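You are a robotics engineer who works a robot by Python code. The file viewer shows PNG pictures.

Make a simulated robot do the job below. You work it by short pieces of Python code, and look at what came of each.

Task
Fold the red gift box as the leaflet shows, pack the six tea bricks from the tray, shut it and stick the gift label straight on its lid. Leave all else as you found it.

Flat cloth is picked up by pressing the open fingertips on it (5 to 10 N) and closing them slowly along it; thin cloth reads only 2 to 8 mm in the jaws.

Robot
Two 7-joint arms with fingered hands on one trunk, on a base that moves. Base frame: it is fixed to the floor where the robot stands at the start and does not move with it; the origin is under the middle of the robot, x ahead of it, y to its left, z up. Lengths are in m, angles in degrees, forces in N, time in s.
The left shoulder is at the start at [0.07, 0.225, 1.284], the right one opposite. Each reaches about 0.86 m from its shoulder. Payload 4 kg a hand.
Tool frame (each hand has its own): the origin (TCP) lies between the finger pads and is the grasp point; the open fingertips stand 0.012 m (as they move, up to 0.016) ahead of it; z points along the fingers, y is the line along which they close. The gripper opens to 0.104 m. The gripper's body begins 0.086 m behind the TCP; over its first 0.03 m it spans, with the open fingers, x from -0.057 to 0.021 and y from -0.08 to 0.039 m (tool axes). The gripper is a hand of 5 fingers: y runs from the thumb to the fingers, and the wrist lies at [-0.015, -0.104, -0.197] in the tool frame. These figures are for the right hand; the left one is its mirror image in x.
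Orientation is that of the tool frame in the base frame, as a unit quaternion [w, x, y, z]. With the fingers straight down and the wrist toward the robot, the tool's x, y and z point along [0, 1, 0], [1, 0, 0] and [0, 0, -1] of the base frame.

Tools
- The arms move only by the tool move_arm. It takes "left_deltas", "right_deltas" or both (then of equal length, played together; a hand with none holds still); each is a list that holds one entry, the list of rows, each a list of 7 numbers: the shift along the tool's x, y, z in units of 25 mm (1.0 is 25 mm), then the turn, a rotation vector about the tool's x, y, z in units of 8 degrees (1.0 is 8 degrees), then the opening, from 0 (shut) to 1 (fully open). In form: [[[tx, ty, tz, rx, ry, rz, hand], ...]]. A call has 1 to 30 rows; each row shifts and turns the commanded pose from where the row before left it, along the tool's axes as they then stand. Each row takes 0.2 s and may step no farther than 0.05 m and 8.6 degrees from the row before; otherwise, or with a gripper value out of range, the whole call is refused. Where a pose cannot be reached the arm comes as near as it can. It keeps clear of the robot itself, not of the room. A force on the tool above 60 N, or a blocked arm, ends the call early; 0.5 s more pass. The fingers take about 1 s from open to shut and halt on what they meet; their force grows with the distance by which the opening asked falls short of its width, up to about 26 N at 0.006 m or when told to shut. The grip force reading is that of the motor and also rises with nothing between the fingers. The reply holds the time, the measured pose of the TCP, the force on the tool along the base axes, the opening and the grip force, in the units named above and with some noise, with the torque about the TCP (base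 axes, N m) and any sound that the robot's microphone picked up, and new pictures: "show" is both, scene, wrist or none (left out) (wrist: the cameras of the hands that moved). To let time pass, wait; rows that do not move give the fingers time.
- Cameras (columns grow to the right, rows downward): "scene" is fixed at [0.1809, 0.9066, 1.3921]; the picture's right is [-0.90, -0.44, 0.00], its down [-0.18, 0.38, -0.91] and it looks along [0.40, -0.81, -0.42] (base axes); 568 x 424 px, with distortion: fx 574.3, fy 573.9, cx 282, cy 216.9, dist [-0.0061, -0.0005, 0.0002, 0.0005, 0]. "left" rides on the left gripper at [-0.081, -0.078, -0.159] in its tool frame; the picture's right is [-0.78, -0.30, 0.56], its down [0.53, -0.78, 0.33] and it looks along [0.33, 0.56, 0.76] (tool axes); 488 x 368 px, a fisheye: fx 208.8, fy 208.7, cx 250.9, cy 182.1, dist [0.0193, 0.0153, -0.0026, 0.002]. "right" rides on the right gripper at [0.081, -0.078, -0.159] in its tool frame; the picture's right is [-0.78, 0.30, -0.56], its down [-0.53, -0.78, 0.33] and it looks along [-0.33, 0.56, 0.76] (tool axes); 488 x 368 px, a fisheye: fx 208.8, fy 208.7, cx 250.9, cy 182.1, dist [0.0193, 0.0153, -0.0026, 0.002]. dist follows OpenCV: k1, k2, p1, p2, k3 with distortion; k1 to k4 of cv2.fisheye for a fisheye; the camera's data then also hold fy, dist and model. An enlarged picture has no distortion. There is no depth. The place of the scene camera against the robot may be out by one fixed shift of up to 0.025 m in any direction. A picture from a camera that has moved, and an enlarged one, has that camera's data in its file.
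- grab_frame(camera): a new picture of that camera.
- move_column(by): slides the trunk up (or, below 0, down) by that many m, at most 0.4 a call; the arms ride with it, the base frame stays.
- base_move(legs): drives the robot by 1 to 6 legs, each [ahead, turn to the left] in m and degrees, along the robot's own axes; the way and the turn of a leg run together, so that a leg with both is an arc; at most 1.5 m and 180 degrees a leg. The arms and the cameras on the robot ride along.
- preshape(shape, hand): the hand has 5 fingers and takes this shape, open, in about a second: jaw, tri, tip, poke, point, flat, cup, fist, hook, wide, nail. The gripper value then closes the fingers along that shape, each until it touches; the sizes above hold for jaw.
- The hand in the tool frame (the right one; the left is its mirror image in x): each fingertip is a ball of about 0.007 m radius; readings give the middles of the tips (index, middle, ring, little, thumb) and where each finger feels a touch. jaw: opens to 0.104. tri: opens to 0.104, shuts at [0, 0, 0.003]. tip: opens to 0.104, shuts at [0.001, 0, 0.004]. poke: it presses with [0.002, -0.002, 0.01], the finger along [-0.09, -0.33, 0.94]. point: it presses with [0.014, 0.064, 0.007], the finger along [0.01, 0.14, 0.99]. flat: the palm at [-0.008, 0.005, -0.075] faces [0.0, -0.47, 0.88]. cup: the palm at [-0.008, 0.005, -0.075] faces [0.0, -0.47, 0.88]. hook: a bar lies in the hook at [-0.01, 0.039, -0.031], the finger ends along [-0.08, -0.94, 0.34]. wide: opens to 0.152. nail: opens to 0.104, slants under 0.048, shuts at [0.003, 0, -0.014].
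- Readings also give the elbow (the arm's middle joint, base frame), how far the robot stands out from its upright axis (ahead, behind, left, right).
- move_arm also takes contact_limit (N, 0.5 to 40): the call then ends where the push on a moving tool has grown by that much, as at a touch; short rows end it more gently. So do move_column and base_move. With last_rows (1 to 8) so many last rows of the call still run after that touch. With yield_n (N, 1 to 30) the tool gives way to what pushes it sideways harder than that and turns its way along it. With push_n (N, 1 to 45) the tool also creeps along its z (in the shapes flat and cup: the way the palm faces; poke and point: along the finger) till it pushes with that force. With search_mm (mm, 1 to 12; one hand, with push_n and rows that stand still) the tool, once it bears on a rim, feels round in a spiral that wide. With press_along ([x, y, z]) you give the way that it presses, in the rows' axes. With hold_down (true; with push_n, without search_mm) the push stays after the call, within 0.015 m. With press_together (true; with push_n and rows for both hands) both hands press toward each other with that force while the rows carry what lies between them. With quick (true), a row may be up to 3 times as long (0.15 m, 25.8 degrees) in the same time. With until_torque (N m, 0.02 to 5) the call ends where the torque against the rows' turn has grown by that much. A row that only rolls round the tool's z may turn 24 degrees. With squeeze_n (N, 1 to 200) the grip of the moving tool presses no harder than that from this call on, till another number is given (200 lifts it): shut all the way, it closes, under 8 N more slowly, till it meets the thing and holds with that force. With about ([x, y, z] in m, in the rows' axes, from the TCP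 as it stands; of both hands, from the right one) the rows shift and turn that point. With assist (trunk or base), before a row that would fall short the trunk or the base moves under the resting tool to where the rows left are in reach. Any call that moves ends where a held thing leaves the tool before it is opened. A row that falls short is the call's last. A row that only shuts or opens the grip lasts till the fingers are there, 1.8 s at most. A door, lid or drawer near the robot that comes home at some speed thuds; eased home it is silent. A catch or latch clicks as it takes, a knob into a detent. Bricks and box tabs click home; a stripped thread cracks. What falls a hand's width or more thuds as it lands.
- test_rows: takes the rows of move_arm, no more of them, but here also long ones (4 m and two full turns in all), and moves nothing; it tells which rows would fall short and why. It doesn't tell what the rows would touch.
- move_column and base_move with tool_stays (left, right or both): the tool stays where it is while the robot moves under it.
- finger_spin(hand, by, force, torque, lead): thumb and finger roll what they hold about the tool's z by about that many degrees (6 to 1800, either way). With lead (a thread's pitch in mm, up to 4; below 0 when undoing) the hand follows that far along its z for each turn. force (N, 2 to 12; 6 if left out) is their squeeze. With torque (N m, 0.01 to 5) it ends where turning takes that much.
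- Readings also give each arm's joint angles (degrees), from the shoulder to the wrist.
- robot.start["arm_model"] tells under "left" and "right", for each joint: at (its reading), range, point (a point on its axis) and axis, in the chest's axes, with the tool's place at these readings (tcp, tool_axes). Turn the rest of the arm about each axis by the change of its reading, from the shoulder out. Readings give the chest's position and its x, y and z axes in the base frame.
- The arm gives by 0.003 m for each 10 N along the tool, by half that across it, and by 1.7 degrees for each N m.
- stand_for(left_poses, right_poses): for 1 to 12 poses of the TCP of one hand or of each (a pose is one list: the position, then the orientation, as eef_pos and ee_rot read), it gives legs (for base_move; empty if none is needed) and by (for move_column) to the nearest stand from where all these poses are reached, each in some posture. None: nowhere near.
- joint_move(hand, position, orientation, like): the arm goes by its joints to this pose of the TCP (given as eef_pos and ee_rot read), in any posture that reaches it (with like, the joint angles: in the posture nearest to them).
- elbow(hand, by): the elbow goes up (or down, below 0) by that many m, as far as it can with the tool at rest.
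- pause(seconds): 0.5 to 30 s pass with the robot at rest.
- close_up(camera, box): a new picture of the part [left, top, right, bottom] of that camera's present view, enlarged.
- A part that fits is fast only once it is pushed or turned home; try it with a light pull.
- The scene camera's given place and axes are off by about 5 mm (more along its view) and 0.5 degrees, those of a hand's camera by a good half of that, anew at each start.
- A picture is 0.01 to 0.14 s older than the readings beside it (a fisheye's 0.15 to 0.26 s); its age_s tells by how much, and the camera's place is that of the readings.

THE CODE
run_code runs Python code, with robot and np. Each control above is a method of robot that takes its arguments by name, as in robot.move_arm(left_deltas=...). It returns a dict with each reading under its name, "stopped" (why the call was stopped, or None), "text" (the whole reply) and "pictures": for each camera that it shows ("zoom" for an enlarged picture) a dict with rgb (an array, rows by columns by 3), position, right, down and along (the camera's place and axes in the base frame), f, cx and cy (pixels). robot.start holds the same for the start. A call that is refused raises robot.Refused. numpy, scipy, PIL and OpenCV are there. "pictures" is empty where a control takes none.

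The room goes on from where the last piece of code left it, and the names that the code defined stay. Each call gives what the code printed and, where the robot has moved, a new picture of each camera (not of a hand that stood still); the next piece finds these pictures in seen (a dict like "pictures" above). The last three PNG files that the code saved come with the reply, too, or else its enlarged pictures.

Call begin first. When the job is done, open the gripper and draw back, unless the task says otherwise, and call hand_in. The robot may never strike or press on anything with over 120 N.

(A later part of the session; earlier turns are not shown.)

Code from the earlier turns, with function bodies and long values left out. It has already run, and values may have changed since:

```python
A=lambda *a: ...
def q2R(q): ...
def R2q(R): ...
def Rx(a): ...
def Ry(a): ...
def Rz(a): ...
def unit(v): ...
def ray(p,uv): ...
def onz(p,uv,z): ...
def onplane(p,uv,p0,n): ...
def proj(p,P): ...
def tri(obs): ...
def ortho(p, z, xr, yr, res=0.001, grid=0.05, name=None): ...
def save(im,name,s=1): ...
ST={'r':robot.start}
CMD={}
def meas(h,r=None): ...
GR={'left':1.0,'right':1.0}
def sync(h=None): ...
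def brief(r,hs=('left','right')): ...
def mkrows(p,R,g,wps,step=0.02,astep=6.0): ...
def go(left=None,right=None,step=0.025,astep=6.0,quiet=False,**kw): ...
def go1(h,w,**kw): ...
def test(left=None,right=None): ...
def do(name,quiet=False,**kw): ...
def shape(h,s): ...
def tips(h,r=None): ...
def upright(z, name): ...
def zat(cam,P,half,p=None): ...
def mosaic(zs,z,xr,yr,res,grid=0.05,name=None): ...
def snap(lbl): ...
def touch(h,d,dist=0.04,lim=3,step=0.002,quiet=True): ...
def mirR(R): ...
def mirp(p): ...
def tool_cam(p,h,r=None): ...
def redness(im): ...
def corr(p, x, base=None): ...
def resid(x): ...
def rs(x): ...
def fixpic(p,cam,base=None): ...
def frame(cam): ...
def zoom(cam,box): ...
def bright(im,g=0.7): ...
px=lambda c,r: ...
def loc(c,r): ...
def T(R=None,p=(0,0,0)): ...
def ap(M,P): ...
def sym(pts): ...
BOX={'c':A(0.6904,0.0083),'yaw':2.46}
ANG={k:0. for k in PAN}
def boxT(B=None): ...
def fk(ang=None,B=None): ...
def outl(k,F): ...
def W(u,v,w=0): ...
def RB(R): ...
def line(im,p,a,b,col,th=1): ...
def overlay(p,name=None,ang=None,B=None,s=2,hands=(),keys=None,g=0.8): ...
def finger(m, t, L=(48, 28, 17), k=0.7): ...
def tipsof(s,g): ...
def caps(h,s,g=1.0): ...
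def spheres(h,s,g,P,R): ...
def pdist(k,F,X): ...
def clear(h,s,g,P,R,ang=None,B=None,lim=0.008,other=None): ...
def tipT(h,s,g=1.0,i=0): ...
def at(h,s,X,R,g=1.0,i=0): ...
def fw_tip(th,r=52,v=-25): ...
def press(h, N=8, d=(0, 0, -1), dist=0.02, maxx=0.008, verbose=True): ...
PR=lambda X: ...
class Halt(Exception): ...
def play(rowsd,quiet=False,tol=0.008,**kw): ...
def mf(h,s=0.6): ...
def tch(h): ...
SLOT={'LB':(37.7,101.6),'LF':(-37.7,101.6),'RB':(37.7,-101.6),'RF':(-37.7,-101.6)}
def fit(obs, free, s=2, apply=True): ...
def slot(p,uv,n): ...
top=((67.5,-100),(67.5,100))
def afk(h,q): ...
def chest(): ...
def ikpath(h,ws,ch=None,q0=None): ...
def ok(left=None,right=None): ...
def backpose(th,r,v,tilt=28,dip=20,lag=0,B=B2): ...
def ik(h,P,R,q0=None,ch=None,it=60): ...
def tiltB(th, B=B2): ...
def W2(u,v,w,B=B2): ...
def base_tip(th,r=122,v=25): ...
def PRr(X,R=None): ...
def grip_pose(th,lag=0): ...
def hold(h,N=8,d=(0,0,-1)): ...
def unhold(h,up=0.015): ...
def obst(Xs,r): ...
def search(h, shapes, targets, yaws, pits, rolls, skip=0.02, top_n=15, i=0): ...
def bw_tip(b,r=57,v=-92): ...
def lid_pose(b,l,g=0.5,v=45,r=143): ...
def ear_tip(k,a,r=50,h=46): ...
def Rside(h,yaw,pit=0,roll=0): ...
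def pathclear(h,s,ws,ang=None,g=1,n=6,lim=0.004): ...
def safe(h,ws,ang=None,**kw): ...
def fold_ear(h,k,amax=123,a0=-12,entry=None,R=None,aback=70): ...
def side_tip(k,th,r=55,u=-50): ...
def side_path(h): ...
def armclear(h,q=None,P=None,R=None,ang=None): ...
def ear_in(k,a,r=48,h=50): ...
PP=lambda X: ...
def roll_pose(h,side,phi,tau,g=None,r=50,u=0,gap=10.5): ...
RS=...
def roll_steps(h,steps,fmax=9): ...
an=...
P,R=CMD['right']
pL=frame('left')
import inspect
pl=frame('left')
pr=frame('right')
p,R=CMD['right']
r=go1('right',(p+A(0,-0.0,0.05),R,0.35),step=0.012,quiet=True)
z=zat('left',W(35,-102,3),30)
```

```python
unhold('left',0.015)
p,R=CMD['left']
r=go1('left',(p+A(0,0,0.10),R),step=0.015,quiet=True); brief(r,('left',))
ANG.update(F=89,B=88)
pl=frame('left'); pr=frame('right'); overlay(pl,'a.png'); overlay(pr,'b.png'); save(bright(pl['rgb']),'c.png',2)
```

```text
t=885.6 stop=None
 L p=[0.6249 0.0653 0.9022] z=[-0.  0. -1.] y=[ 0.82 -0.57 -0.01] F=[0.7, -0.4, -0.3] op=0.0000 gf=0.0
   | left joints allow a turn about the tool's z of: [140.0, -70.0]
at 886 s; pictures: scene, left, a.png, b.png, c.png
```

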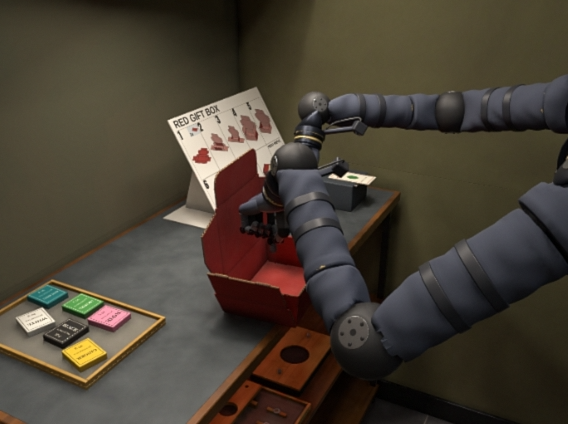

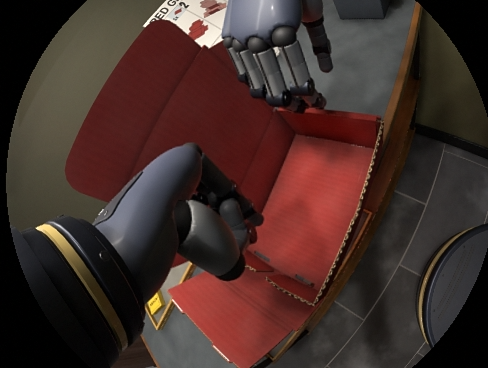

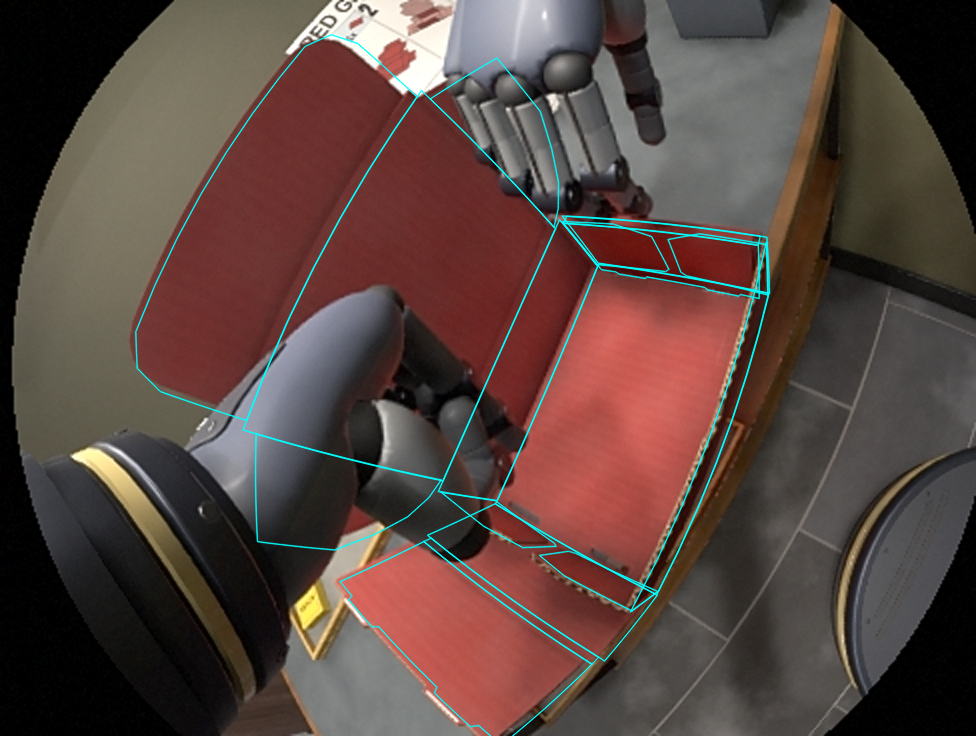

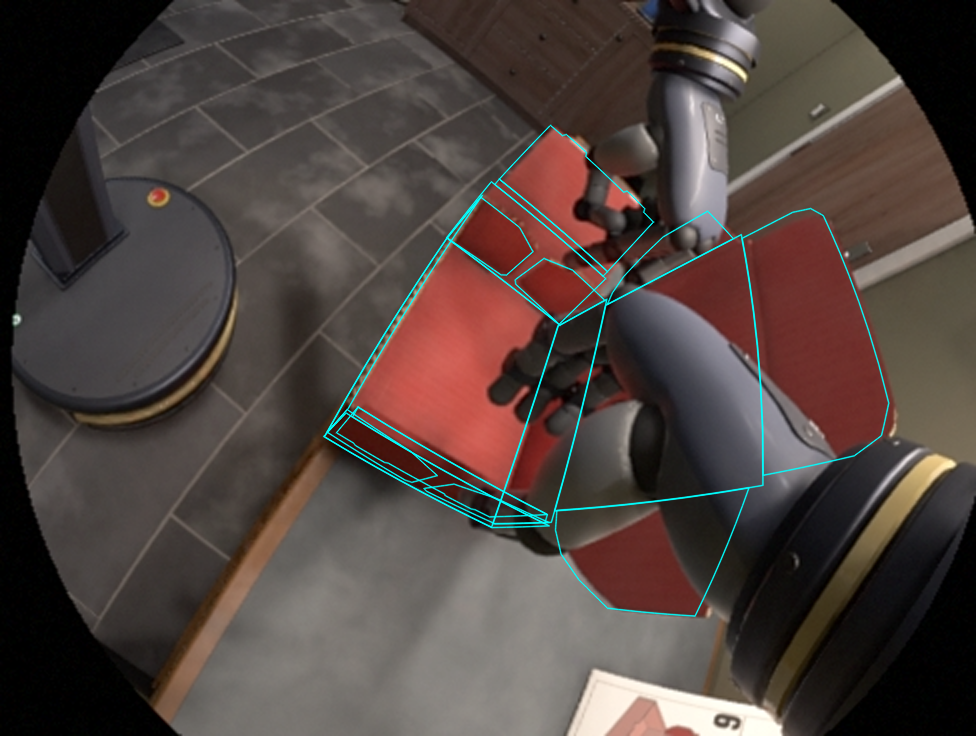

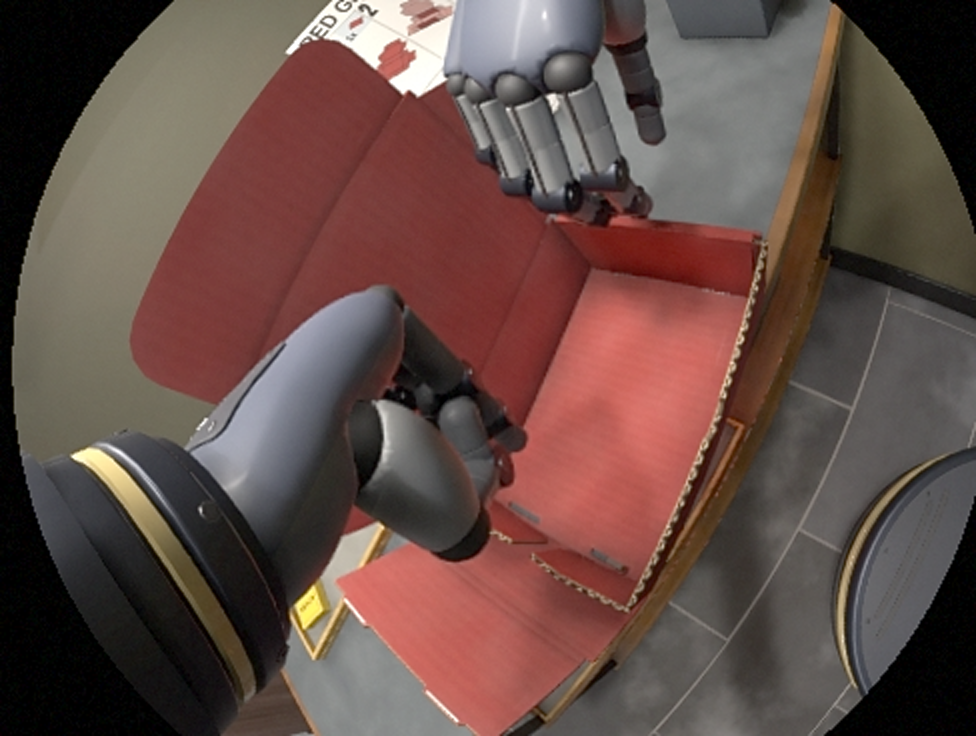

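```python
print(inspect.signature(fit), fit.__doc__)
import dis
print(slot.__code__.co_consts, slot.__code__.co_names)
try: print(top)
except Exception as e: print(e)
z1=zat('left',W(0,100,10),80); z2=zat('left',W(0,-100,30),90)
overlay(z1,'a.png'); overlay(z2,'b.png')
```

```text
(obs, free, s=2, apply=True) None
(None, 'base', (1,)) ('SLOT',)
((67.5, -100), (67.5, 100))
at 886 s; pictures: a.png, b.png
```

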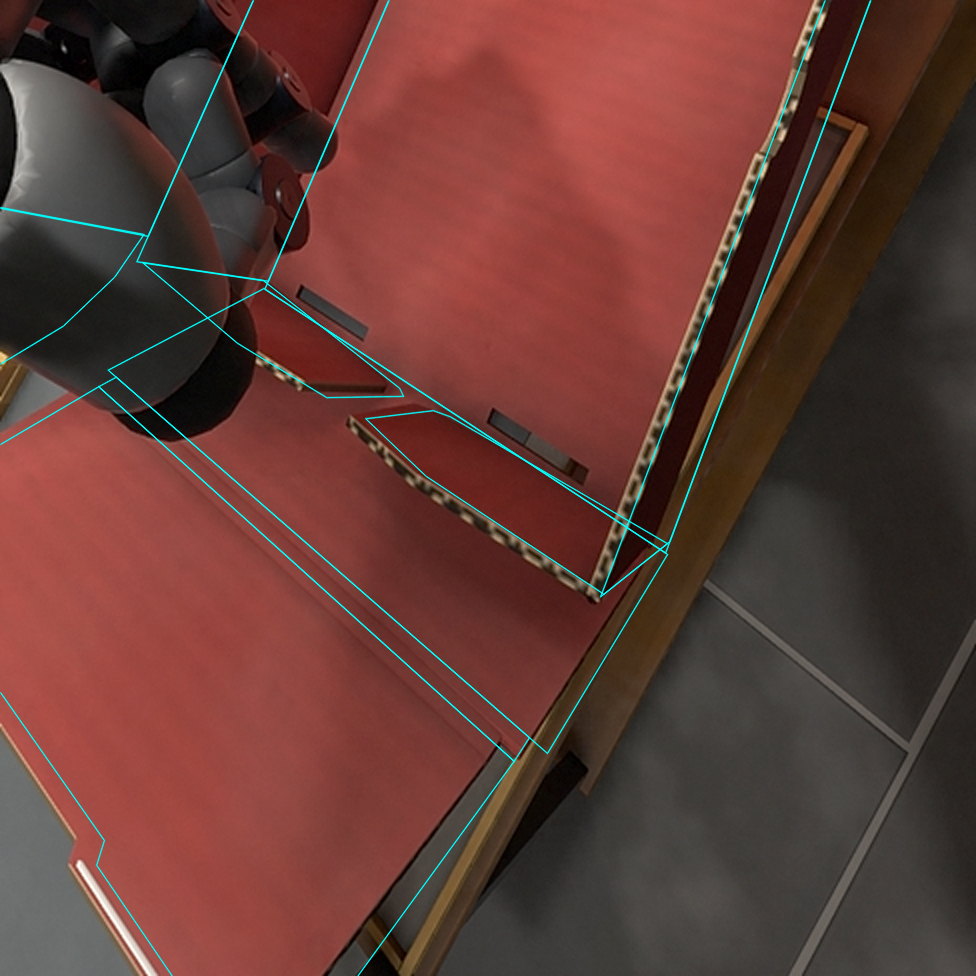

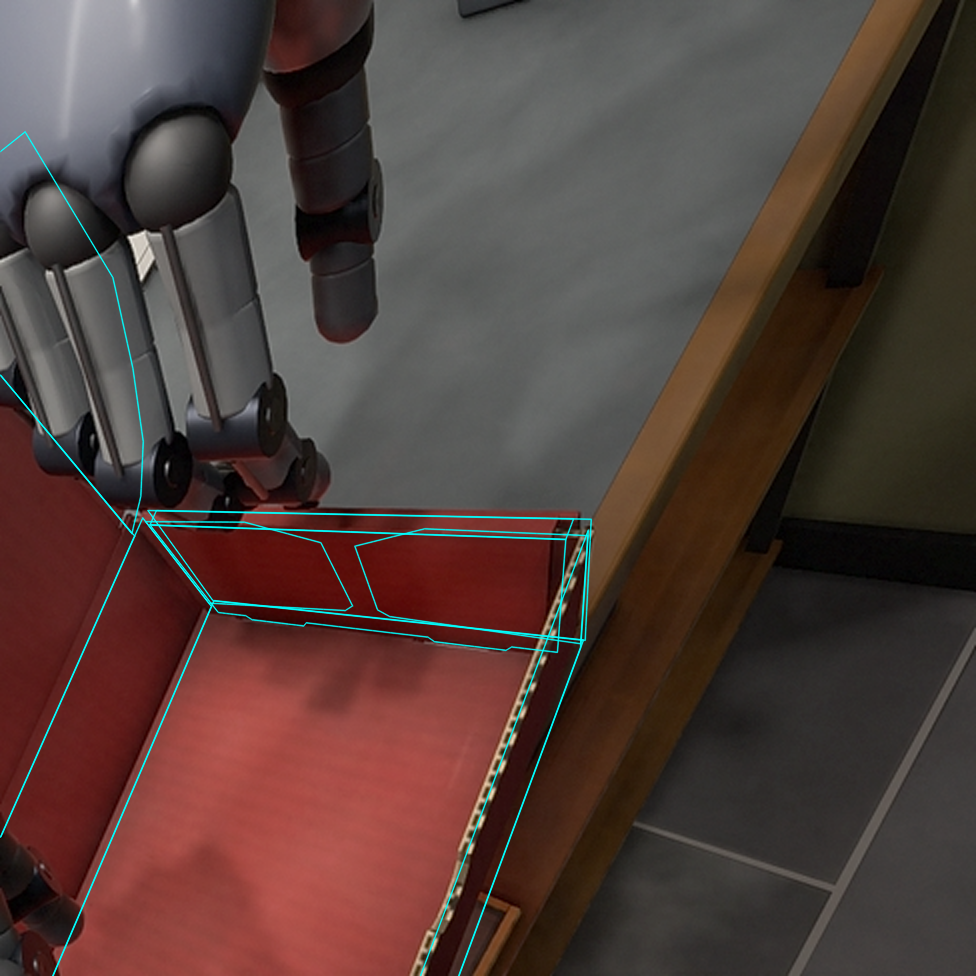

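```python
print(SLOT)
obs=[slot(z1,(332,311),'LB'),slot(z1,(537,446),'LF'),
 (z2,(580,514),'SR',(68,-68.5)),(z2,(589,532),'F',(67.5,105.5)),(z1,(597,598),'F',(67.5,-105.5)),
 (z2,(100,860),'base',(71.5,-100),(71.5,100)),(z1,(75,840),'IL',(66.4,24))]
print(ap(fk(ANG)['SR'],A(68,-68.5,0)/1000),ap(fk(ANG)['IL'],A(66.4,24,0)/1000),ap(fk(ANG)['F'],A(67.5,105.5,0)/1000))
import copy
B0=copy.deepcopy(BOX);A0=dict(ANG)
print(fit(obs[:5],['F'],apply=False))
```

```text
{'LB': (37.7, 101.6), 'LF': (-37.7, 101.6), 'RB': (37.7, -101.6), 'RF': (-37.7, -101.6)}
[ 0.5693 -0.0975  0.85  ] [0.587  0.1859 0.9077] [ 0.5648 -0.0949  0.8495]
fit {'F': 89.0} [0.6272 0.017 ] {'yaw': 5.442} res [ 4.   1.7  4.   0.3 -1.1  0.8 -0.3 -0.6  0.7 -0.3]
({'base': 0.0, 'F': np.float64(88.95991757940706), 'B': 88, 'eFL': 87, 'eFR': np.float64(88.09799594966108), 'eBL': np.float64(86.06862932278126), 'eBR': np.float64(88.07131058793922), 'SL': np.float64(63.23937263458701), 'SR': 90, 'sL': 0.0, 'sR': 90, 'IL': 0.0, 'IR': 90, 'lid': np.float64(-0.652217056412436), 'fL': 0.0, 'fR': 0.0, 'tuck': 0.0}, {'c': array([0.6272, 0.017 ]), 'yaw': np.float64(5.441517592457097)})
at 886 s; pictures: none, as the robot has not moved
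```

```python
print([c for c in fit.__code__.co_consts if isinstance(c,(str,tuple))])
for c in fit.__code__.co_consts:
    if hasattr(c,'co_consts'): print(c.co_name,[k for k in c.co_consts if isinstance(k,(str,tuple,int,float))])
try: fit(obs[:5]+[obs[6]],['x','y','yaw','F','SL'],apply=False)
except Exception as e: print('E',e)
```

```text
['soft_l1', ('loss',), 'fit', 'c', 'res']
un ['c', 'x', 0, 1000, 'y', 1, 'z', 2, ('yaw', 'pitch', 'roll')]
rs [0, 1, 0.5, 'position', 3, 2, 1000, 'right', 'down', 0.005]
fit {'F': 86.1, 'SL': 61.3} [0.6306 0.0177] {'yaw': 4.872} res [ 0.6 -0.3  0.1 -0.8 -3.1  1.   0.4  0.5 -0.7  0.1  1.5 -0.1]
at 886 s; pictures: none, as the robot has not moved
```

```python
fit(obs[:2]+obs[3:5]+[obs[6]],['x','y','yaw','F','SL'])
ANG.update(B=86)
Rh=Rside('right',-40); Ph=at('right','poke',W(0,-48,8),Rh,1.0,0)
print(Ph,clear('right','poke',1.0,Ph,Rh), ok(right=[(Ph+A(0,0,0.11),Rh),(Ph,Rh)]))
w,an=roll_pose('left',46,0,40,0.6); print(w,clear('left','jaw',0.6,w[0],w[1]))
print(CMD['left'][0], CMD['right'][0])
print(armclear('left',P=w[0],R=w[1]))
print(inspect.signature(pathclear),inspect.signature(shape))
```

```text
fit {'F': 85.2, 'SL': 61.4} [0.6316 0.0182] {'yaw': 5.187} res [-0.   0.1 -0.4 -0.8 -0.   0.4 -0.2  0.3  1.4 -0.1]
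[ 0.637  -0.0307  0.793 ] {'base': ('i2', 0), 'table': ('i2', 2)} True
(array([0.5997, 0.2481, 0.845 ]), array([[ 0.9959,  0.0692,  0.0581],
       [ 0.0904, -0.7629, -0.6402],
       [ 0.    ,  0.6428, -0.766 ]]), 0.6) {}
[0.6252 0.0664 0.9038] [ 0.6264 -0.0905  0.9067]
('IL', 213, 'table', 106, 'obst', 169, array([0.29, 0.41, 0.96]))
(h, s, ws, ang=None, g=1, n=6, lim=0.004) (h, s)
at 886 s; pictures: scene
```

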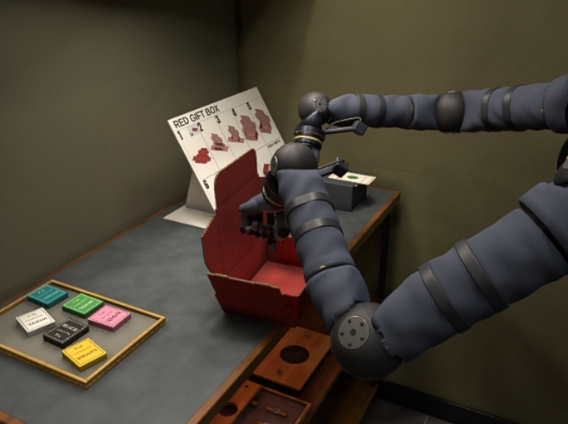

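```python
p,R=CMD['left']
Pa=w[0]+A(0,0.05,0.0)
ws=[(p+A(0,0,0.07),R),(A(0.60,0.29,0.98),Rside('left',-75,-15))]
print(pathclear('left','poke',ws),ok(left=ws))
safe('left',ws)
shape('left','jaw')
ws=[(Pa+A(0,0,0.02),w[1],0.6),(w[0],w[1],0.6)]
print(pathclear('left','jaw',ws,None,1.0),ok(left=ws))
p,R=CMD['right']
r=go1('right',(p+A(-0.005,0.02,0.02),R,0.35),quiet=True)
shape('right','poke')
ws2=[(Ph+A(0,0,0.11),Rh,1.0),(Ph+A(0,0,0.006),Rh,1.0)]
print(pathclear('right','poke',ws2,None,1.0),ok(right=ws2))
```

```text
True True
True True
True True
at 893 s; pictures: scene, right, left
```

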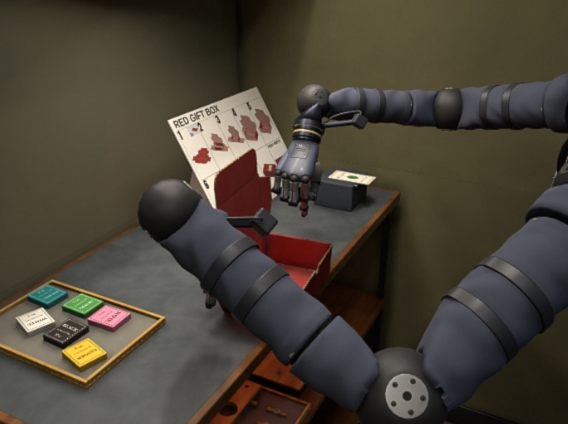

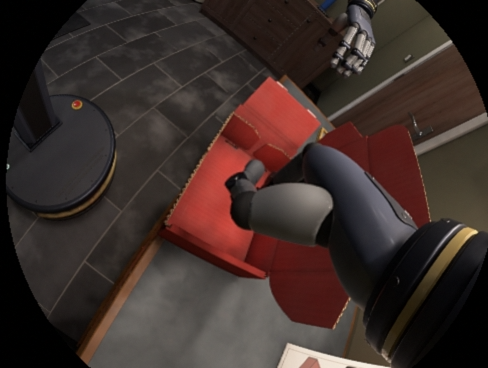

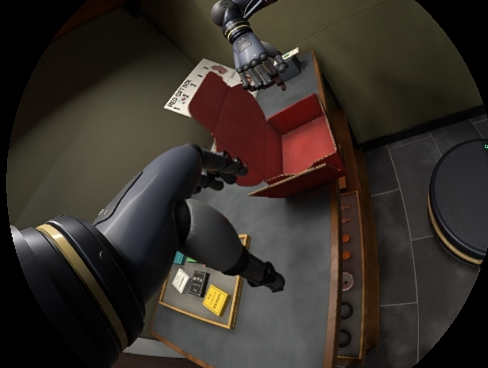

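```python
safe('right',ws2)
press('right',4,verbose=False); hold('right',9)
safe('left',ws,squeeze_n=200)
brief(ST['r'])
pr=frame('right'); overlay(pr,'a.png'); pl=frame('left'); overlay(pl,'b.png')
```

```text
t=902.5 stop=None
 R p=[ 0.6354 -0.0289  0.7922] z=[ 0.01  0.   -1.  ] y=[0.7  0.72 0.01] F=[-0.7, -1.6, 9.4] op=0.0000 gf=0.1
   | left_mean force: [-0.11, 0.02, -0.01]
   | right_mean force: [-1.21, -0.33, 7.04]
   | right_still pressing with: 9
   | right_touch: [[0.005, 0.0016, 0.0097], -, -, -, -]
   | right joints allow a turn about the tool's z of: [10.0, -80.0]
t=905.2 stop=None
 L p=[0.5998 0.2488 0.8434] z=[ 0.07 -0.64 -0.77] y=[ 0.07 -0.76  0.64] F=[0.3, -0.4, -0.4] op=0.0625 gf=0.0
 R p=[ 0.6347 -0.0286  0.7946] z=[ 0.01  0.   -1.  ] y=[0.7  0.72 0.01] F=[-3.1, -1.2, 9.9] op=0.0000 gf=0.1
   | right_still pressing with: 9
   | right_touch: [[0.0057, 0.0027, 0.011], -, -, -, -]
   | left joints allow a turn about the tool's z of: [80.0, -250.0]
at 905 s; pictures: scene, right, left, a.png, b.png
```

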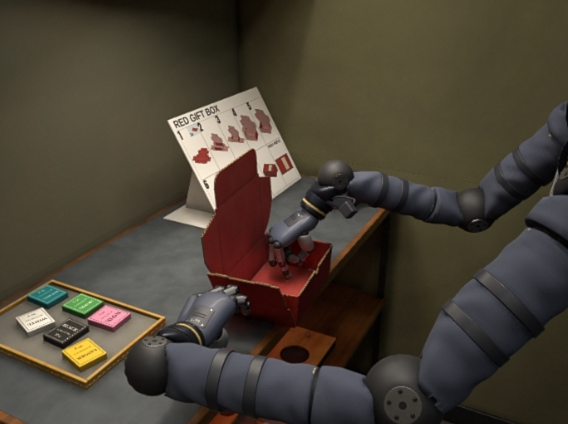

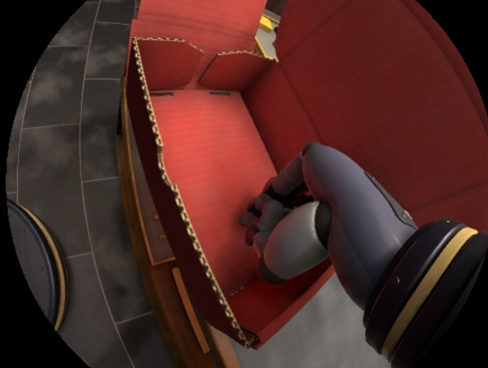

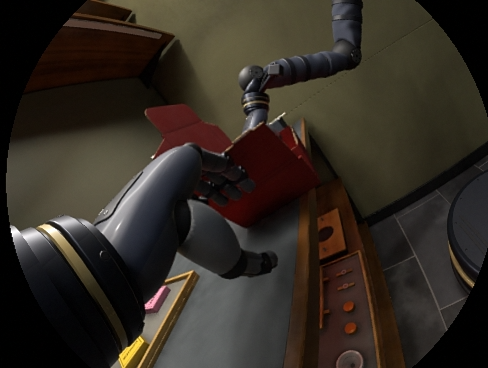

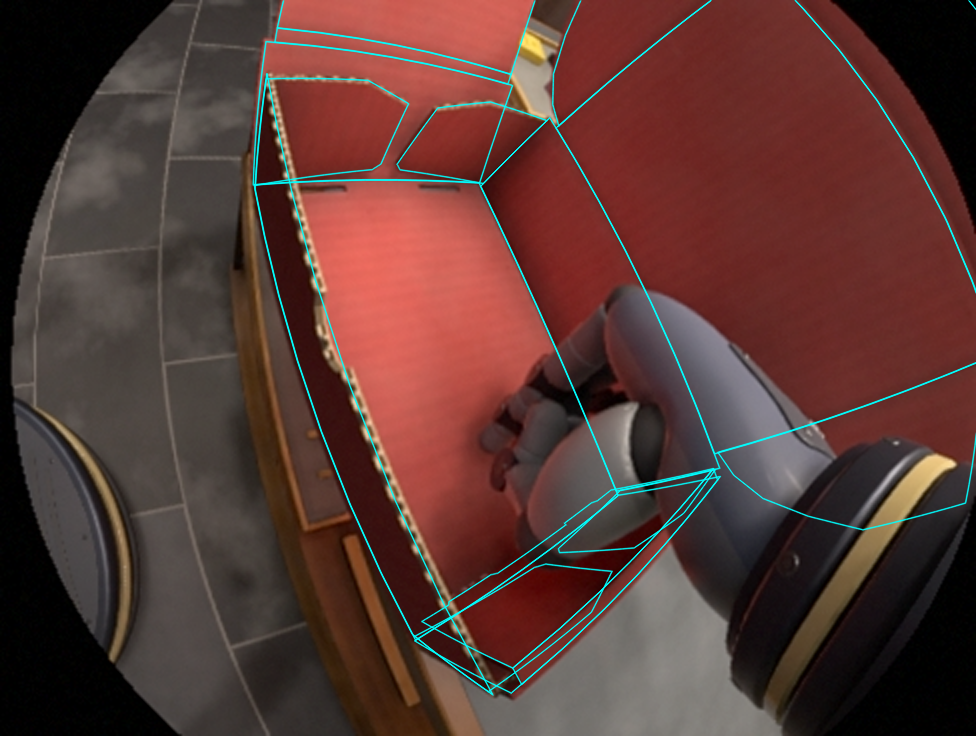

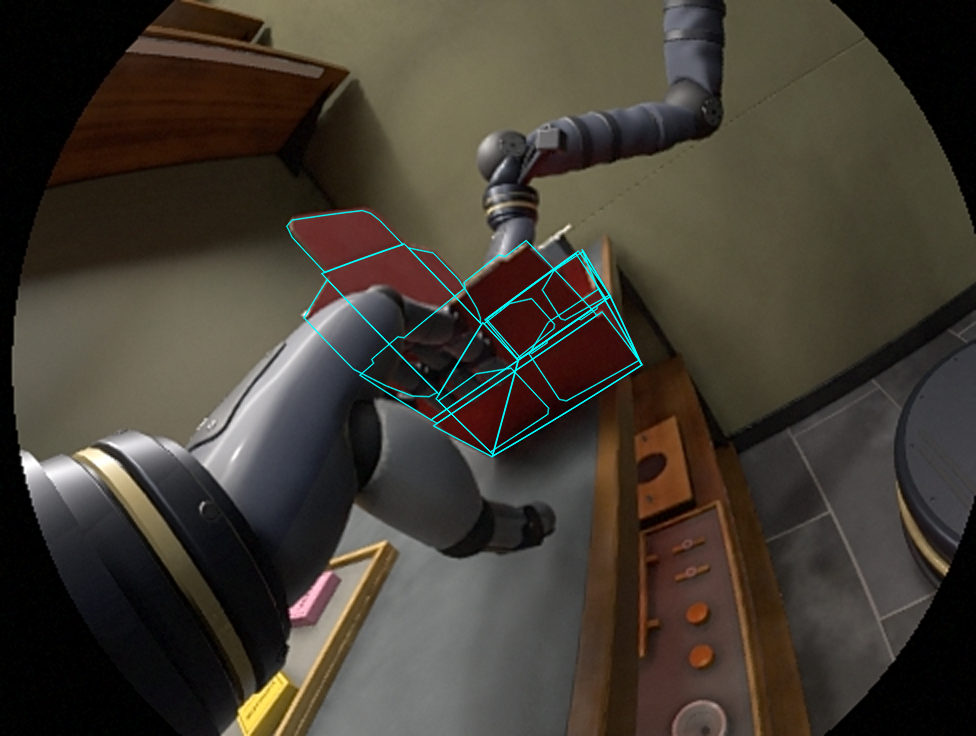

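```python
ws=[roll_pose('left',*a)[0] for a in RS[:14]]
print(ok(left=ws[:8]), ok(left=ws))
for a,w_ in zip(RS[:14],ws):
    an=roll_pose('left',*a)[1]
    print(a[:2],clear('left','jaw',w_[2],w_[0],w_[1],{**ANG,**an},lim=0.003))
an=roll_steps('left',RS[:8])
pr=frame('right'); overlay(pr,'a.png',{**ANG,**an}); pl=frame('left'); overlay(pl,'b.png',{**ANG,**an})
```

```text
True True
(55, 0) {'IL': ('i2', -8)}
(66, 0) {'IL': ('i1', -8)}
(78, 0) {'IL': ('m1', -6)}
(90, 0) {'IL': ('m1', -3)}
(90, 15) {'IL': ('m2', 0)}
(90, 30) {'IL': ('m2', 0)}
(90, 45) {'IL': ('m2', 0)}
(90, 60) {'IL': ('m2', 0)}
(90, 75) {'eFL': ('t2', 2), 'SL': ('t2', 3), 'IL': ('m2', 0)}
(90, 90) {'eFL': ('t2', 3), 'SL': ('t2', 3), 'IL': ('m2', 0)}
(90, 105) {'eFL': ('t2', 2), 'SL': ('t2', 3), 'IL': ('m2', 0)}
(90, 120) {'eFL': ('t2', 2), 'SL': ('t2', 2), 'IL': ('m2', 0)}
(90, 135) {'eFL': ('t2', 2), 'SL': ('t2', 2), 'IL': ('m2', 0)}
(90, 150) {'eFL': ('t2', 2), 'SL': ('t2', 2), 'IL': ('m2', 0)}
(55, 0) [ 0.04 -0.17 -0.18] [-1.26, -1.47, 8.85] [] op 0.0625 ask 0.0624 gf 0.0 []
(66, 0) [ 0.    0.13 -0.42] [-1.92, -1.96, 8.31] [] op 0.0625 ask 0.0624 gf 0.0 []
(78, 0) [-0.24  0.12 -0.17] [0.87, 0.7, 9.04] [] op 0.0623 ask 0.0624 gf 0.1 []
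(90, 0) [0.32 0.02 0.12] [1.05, 0.54, 8.87] ['m'] op 0.0626 ask 0.0624 gf 0.1 []
(90, 15) [-0.25  0.93 -0.32] [0.61, 0.59, 9.03] ['i'] op 0.0624 ask 0.0624 gf 0.0 []
(90, 30) [-0.09  2.51  0.26] [0.12, -0.05, 9.43] ['i'] op 0.0622 ask 0.0624 gf 0.1 []
(90, 45) [0.28 2.23 0.96] [-1.14, -1.03, 9.73] ['i', 'm'] op 0.0637 ask 0.0624 gf 0.1 []
(90, 60) [-0.08  1.65  1.43] [-1.07, -0.59, 10.04] ['m'] op 0.0623 ask 0.0624 gf 0.1 []
at 924 s; pictures: scene, right, left, a.png, b.png
```

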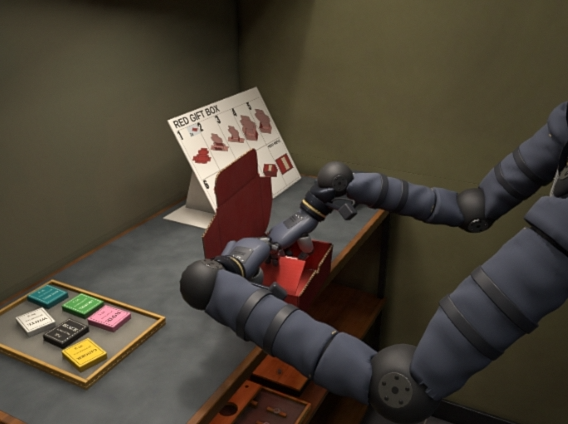

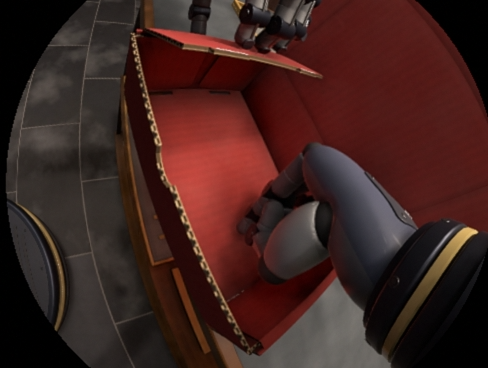

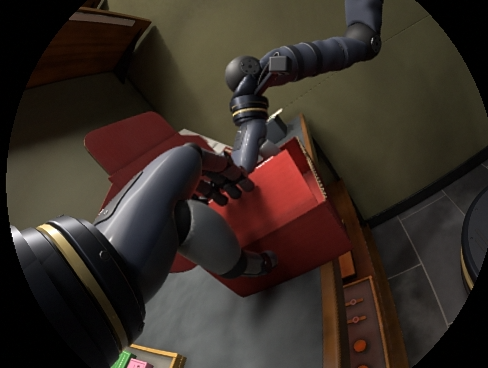

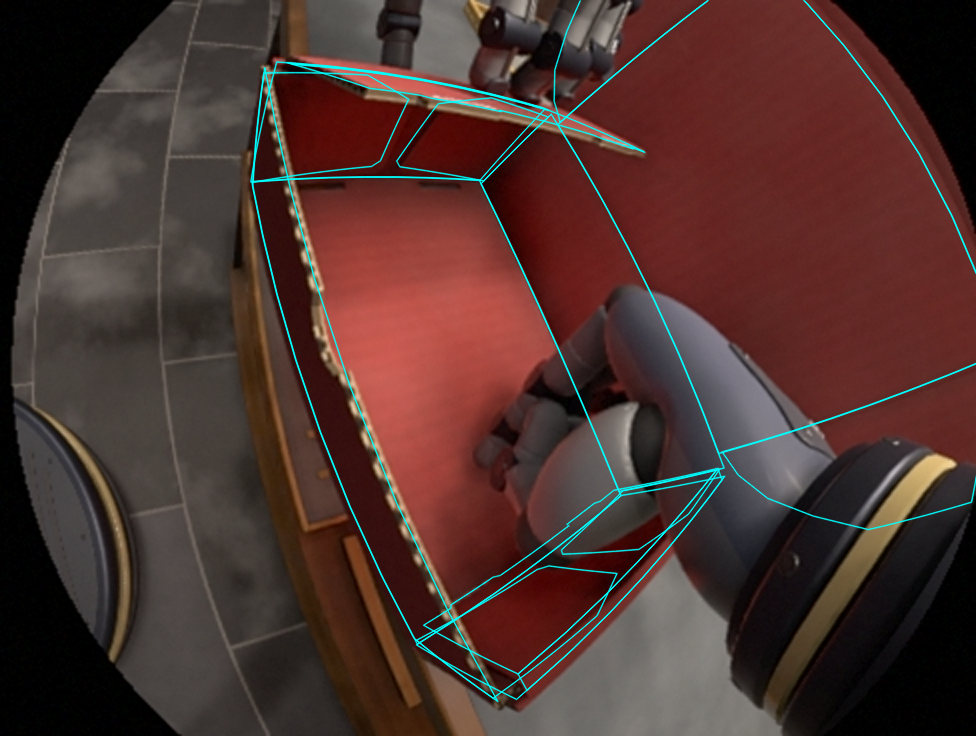

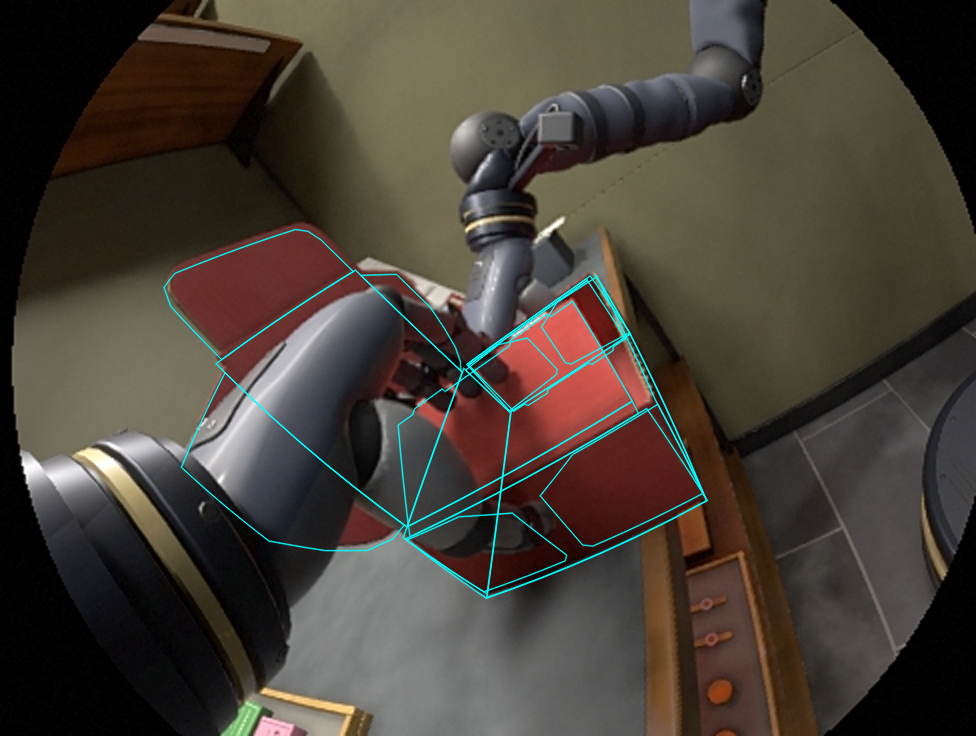

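```python
an=roll_steps('left',RS[8:12])
pr=frame('right'); overlay(pr,'a.png',{**ANG,**an}); pl=frame('left'); overlay(pl,'b.png',{**ANG,**an})
```

```text
(90, 75) [0.62 0.99 1.37] [-1.41, -0.47, 9.99] ['m'] op 0.0602 ask 0.0604 gf 0.1 []
(90, 90) [-0.05  0.11  1.55] [-0.29, -1.12, 8.7] ['m'] op 0.0623 ask 0.0620 gf 0.0 []
(90, 105) [-0.05 -0.69  1.96] [1.67, -0.22, 9.45] ['m'] op 0.0582 ask 0.0579 gf 0.1 []
(90, 120) [-0.25 -0.55  1.61] [1.34, -0.23, 9.27] ['i', 'm'] op 0.053 ask 0.0521 gf 0.0 []
at 931 s; pictures: scene, left, a.png, b.png
```

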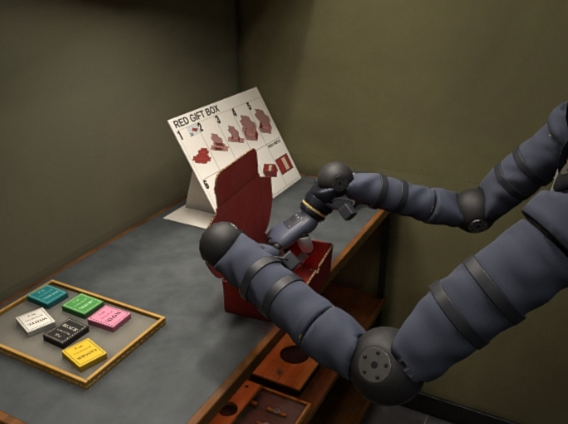

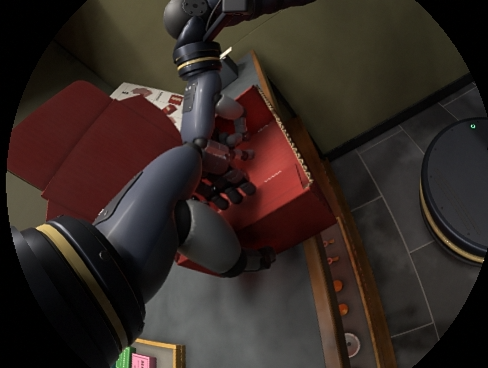

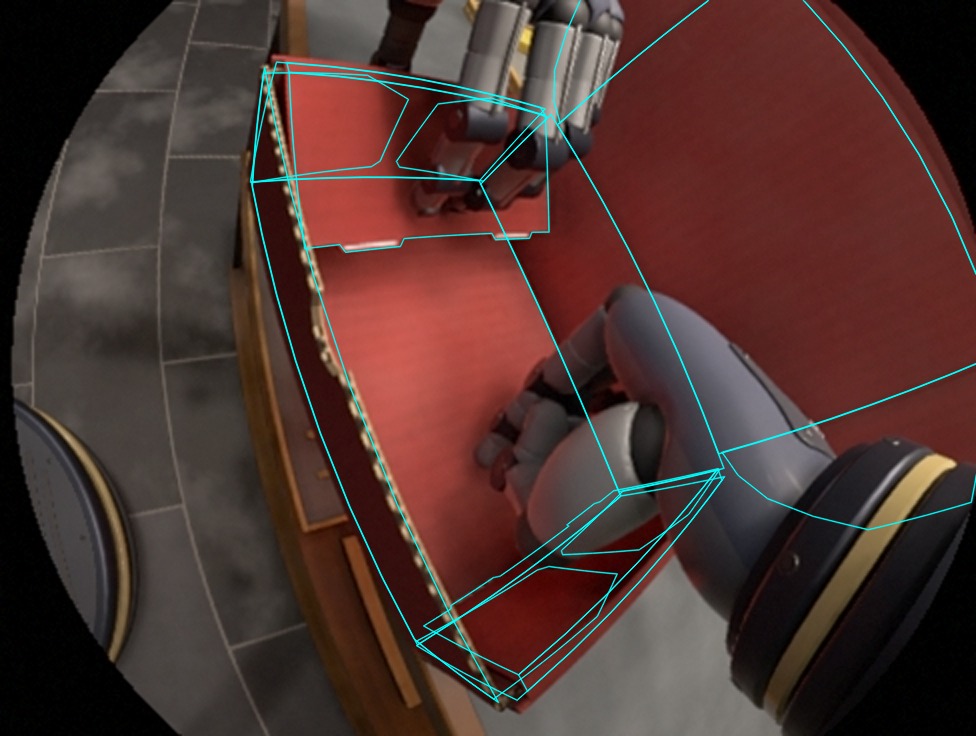

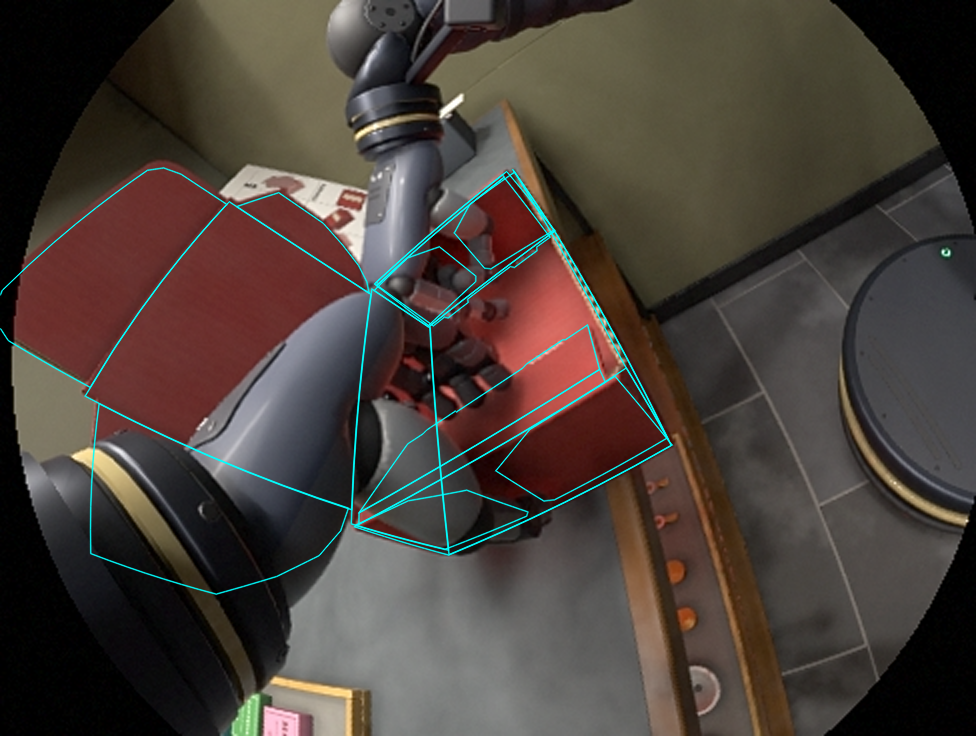

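```python
an=roll_steps('left',RS[12:14]+[(90,158,1,None,50,0,12),(90,165,0,None,50,0,12)])
z=zat('right',W(0,100,30),90); overlay(z,'a.png',{**ANG,**an})
```

```text
(90, 135) [-0.27 -0.74  2.04] [1.51, -0.22, 9.4] ['i', 'm', 't'] op 0.0379 ask 0.0449 gf 0.7 []
(90, 150) [ 0.2  -0.93  1.56] [1.46, 0.19, 8.94] ['i', 'm'] op 0.0367 ask 0.0358 gf 0.2 []
(90, 158) [ 0.19 -1.38  0.61] [-0.24, 0.54, 9.0] ['i', 'm'] op 0.0287 ask 0.0316 gf 0.0 []
(90, 165) [ 0.46 -4.16  3.53] [0.57, 1.5, 8.87] ['i', 'm'] op 0.0264 ask 0.0263 gf 0.1 []
at 938 s; pictures: scene, left, a.png
```

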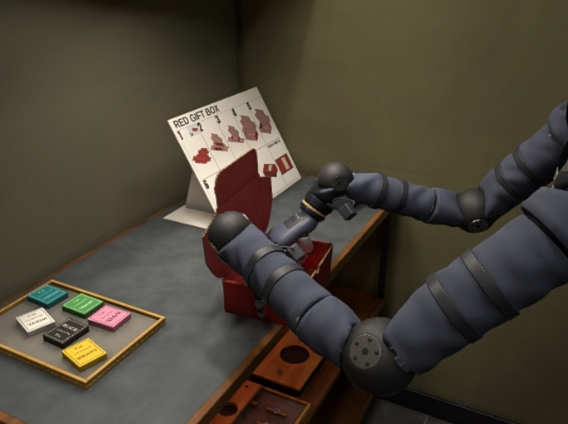

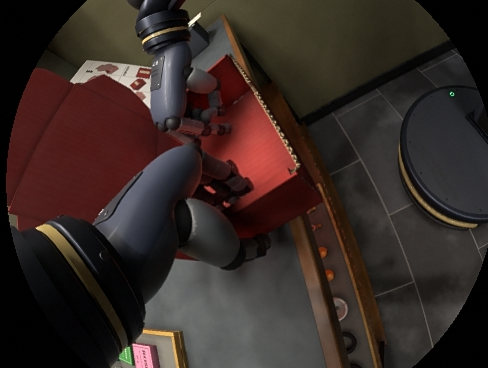

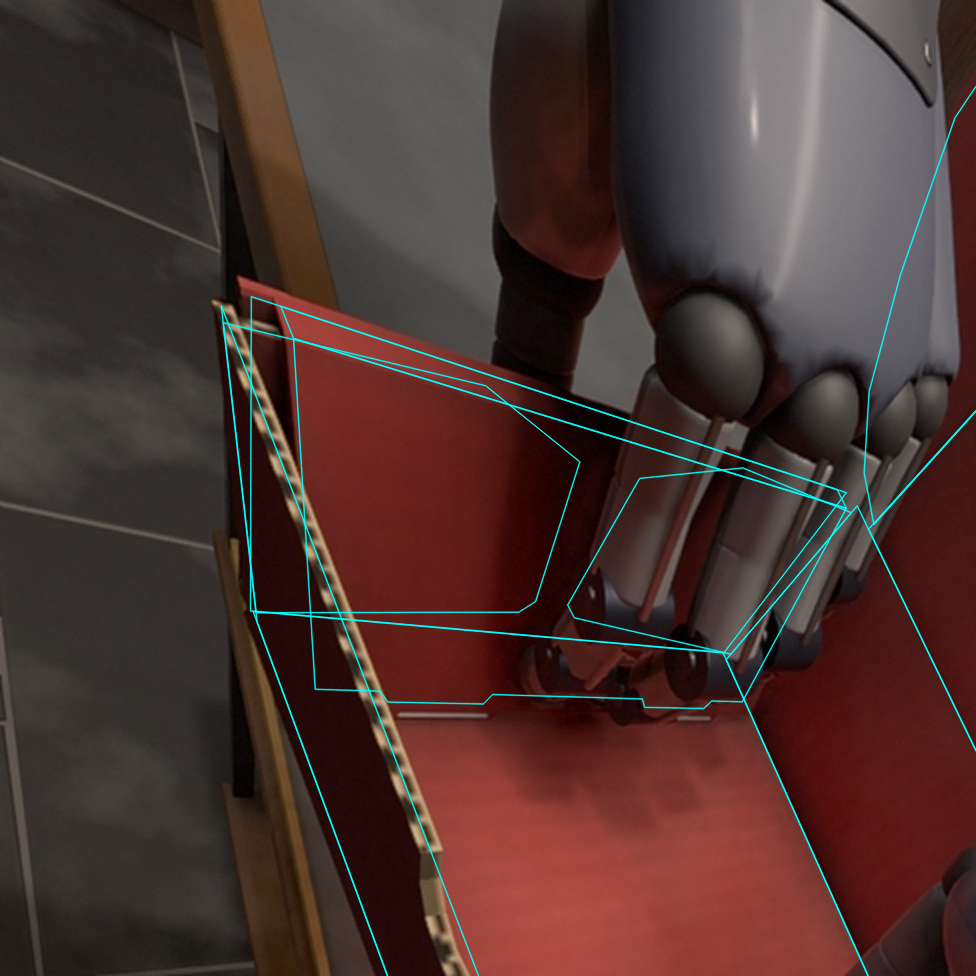

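```python
an=roll_steps('left',[(90,171,0,None,50,0,12),(90,177,0,None,50,0,11.5)],fmax=12)
print(GR['left'],CMD['left'][0],meas('left')[0])
z=zat('right',W(0,100,30),90); overlay(z,'a.png',{**ANG,**an})
```

```text
(90, 171) [ 0.52 -6.43  4.49] [0.08, 1.47, 8.27] ['i', 'm', 'r', 't'] op 0.0228 ask 0.0215 gf 8.2 []
(90, 177) [-0.33 -3.53  5.26] [0.54, 0.76, 9.09] ['i', 'm', 'r', 't'] op 0.0196 ask 0.0160 gf 14.3 []
0.15426013168396044 [0.6112 0.1216 0.8045] [0.6109 0.1211 0.8054]
at 940 s; pictures: scene, left, a.png
```

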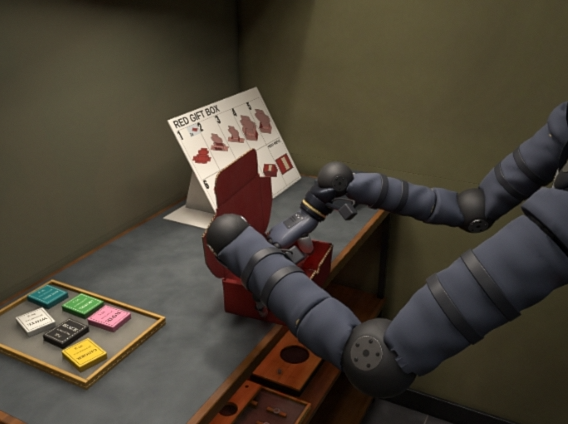

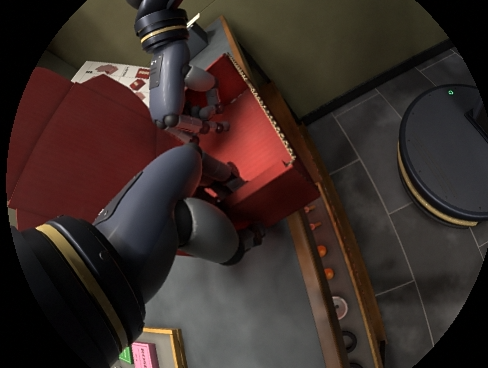

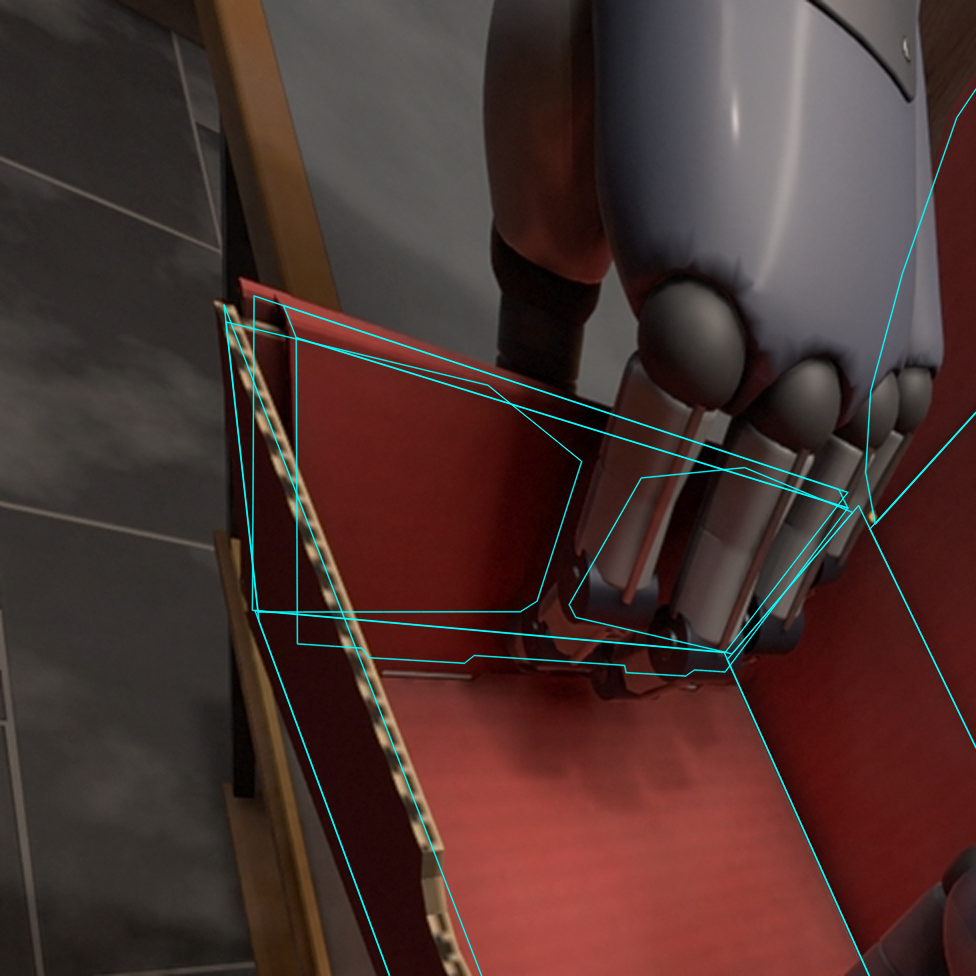

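```python
def heard(r): return [l for l in r['text'].split('\n') if 'heard' in l]
p,R=CMD['left']; vh=boxT()[:3,1]
for g,dz,dv in ((0.13,0.001,0.0012),(0.10,0.0015,0.0024),(0.07,0.002,0.003)):
    r=go1('left',(p+A(0,0,dz)+vh*dv,R,g,2),quiet=True); hs=heard(r)
    f=mf('left'); r=ST['r']; hs+=heard(r)
    print(g,f,r['left_opening'],r['left_grip_force'],hs)
    if hs and r['left_opening']<0.011: break
z=zat('right',W(0,100,30),90); overlay(z,'a.png',{**ANG,**an})
```

```text
0.13 [-0.23 -3.17  2.69] 0.0155 9.2 ['heard: click, click']
0.1 [ 1.38 -5.84  1.04] 0.0133 12.9 []
0.07 [ 0.65 -6.17  1.16] 0.0101 12.2 []
at 945 s; pictures: scene, left, a.png
```

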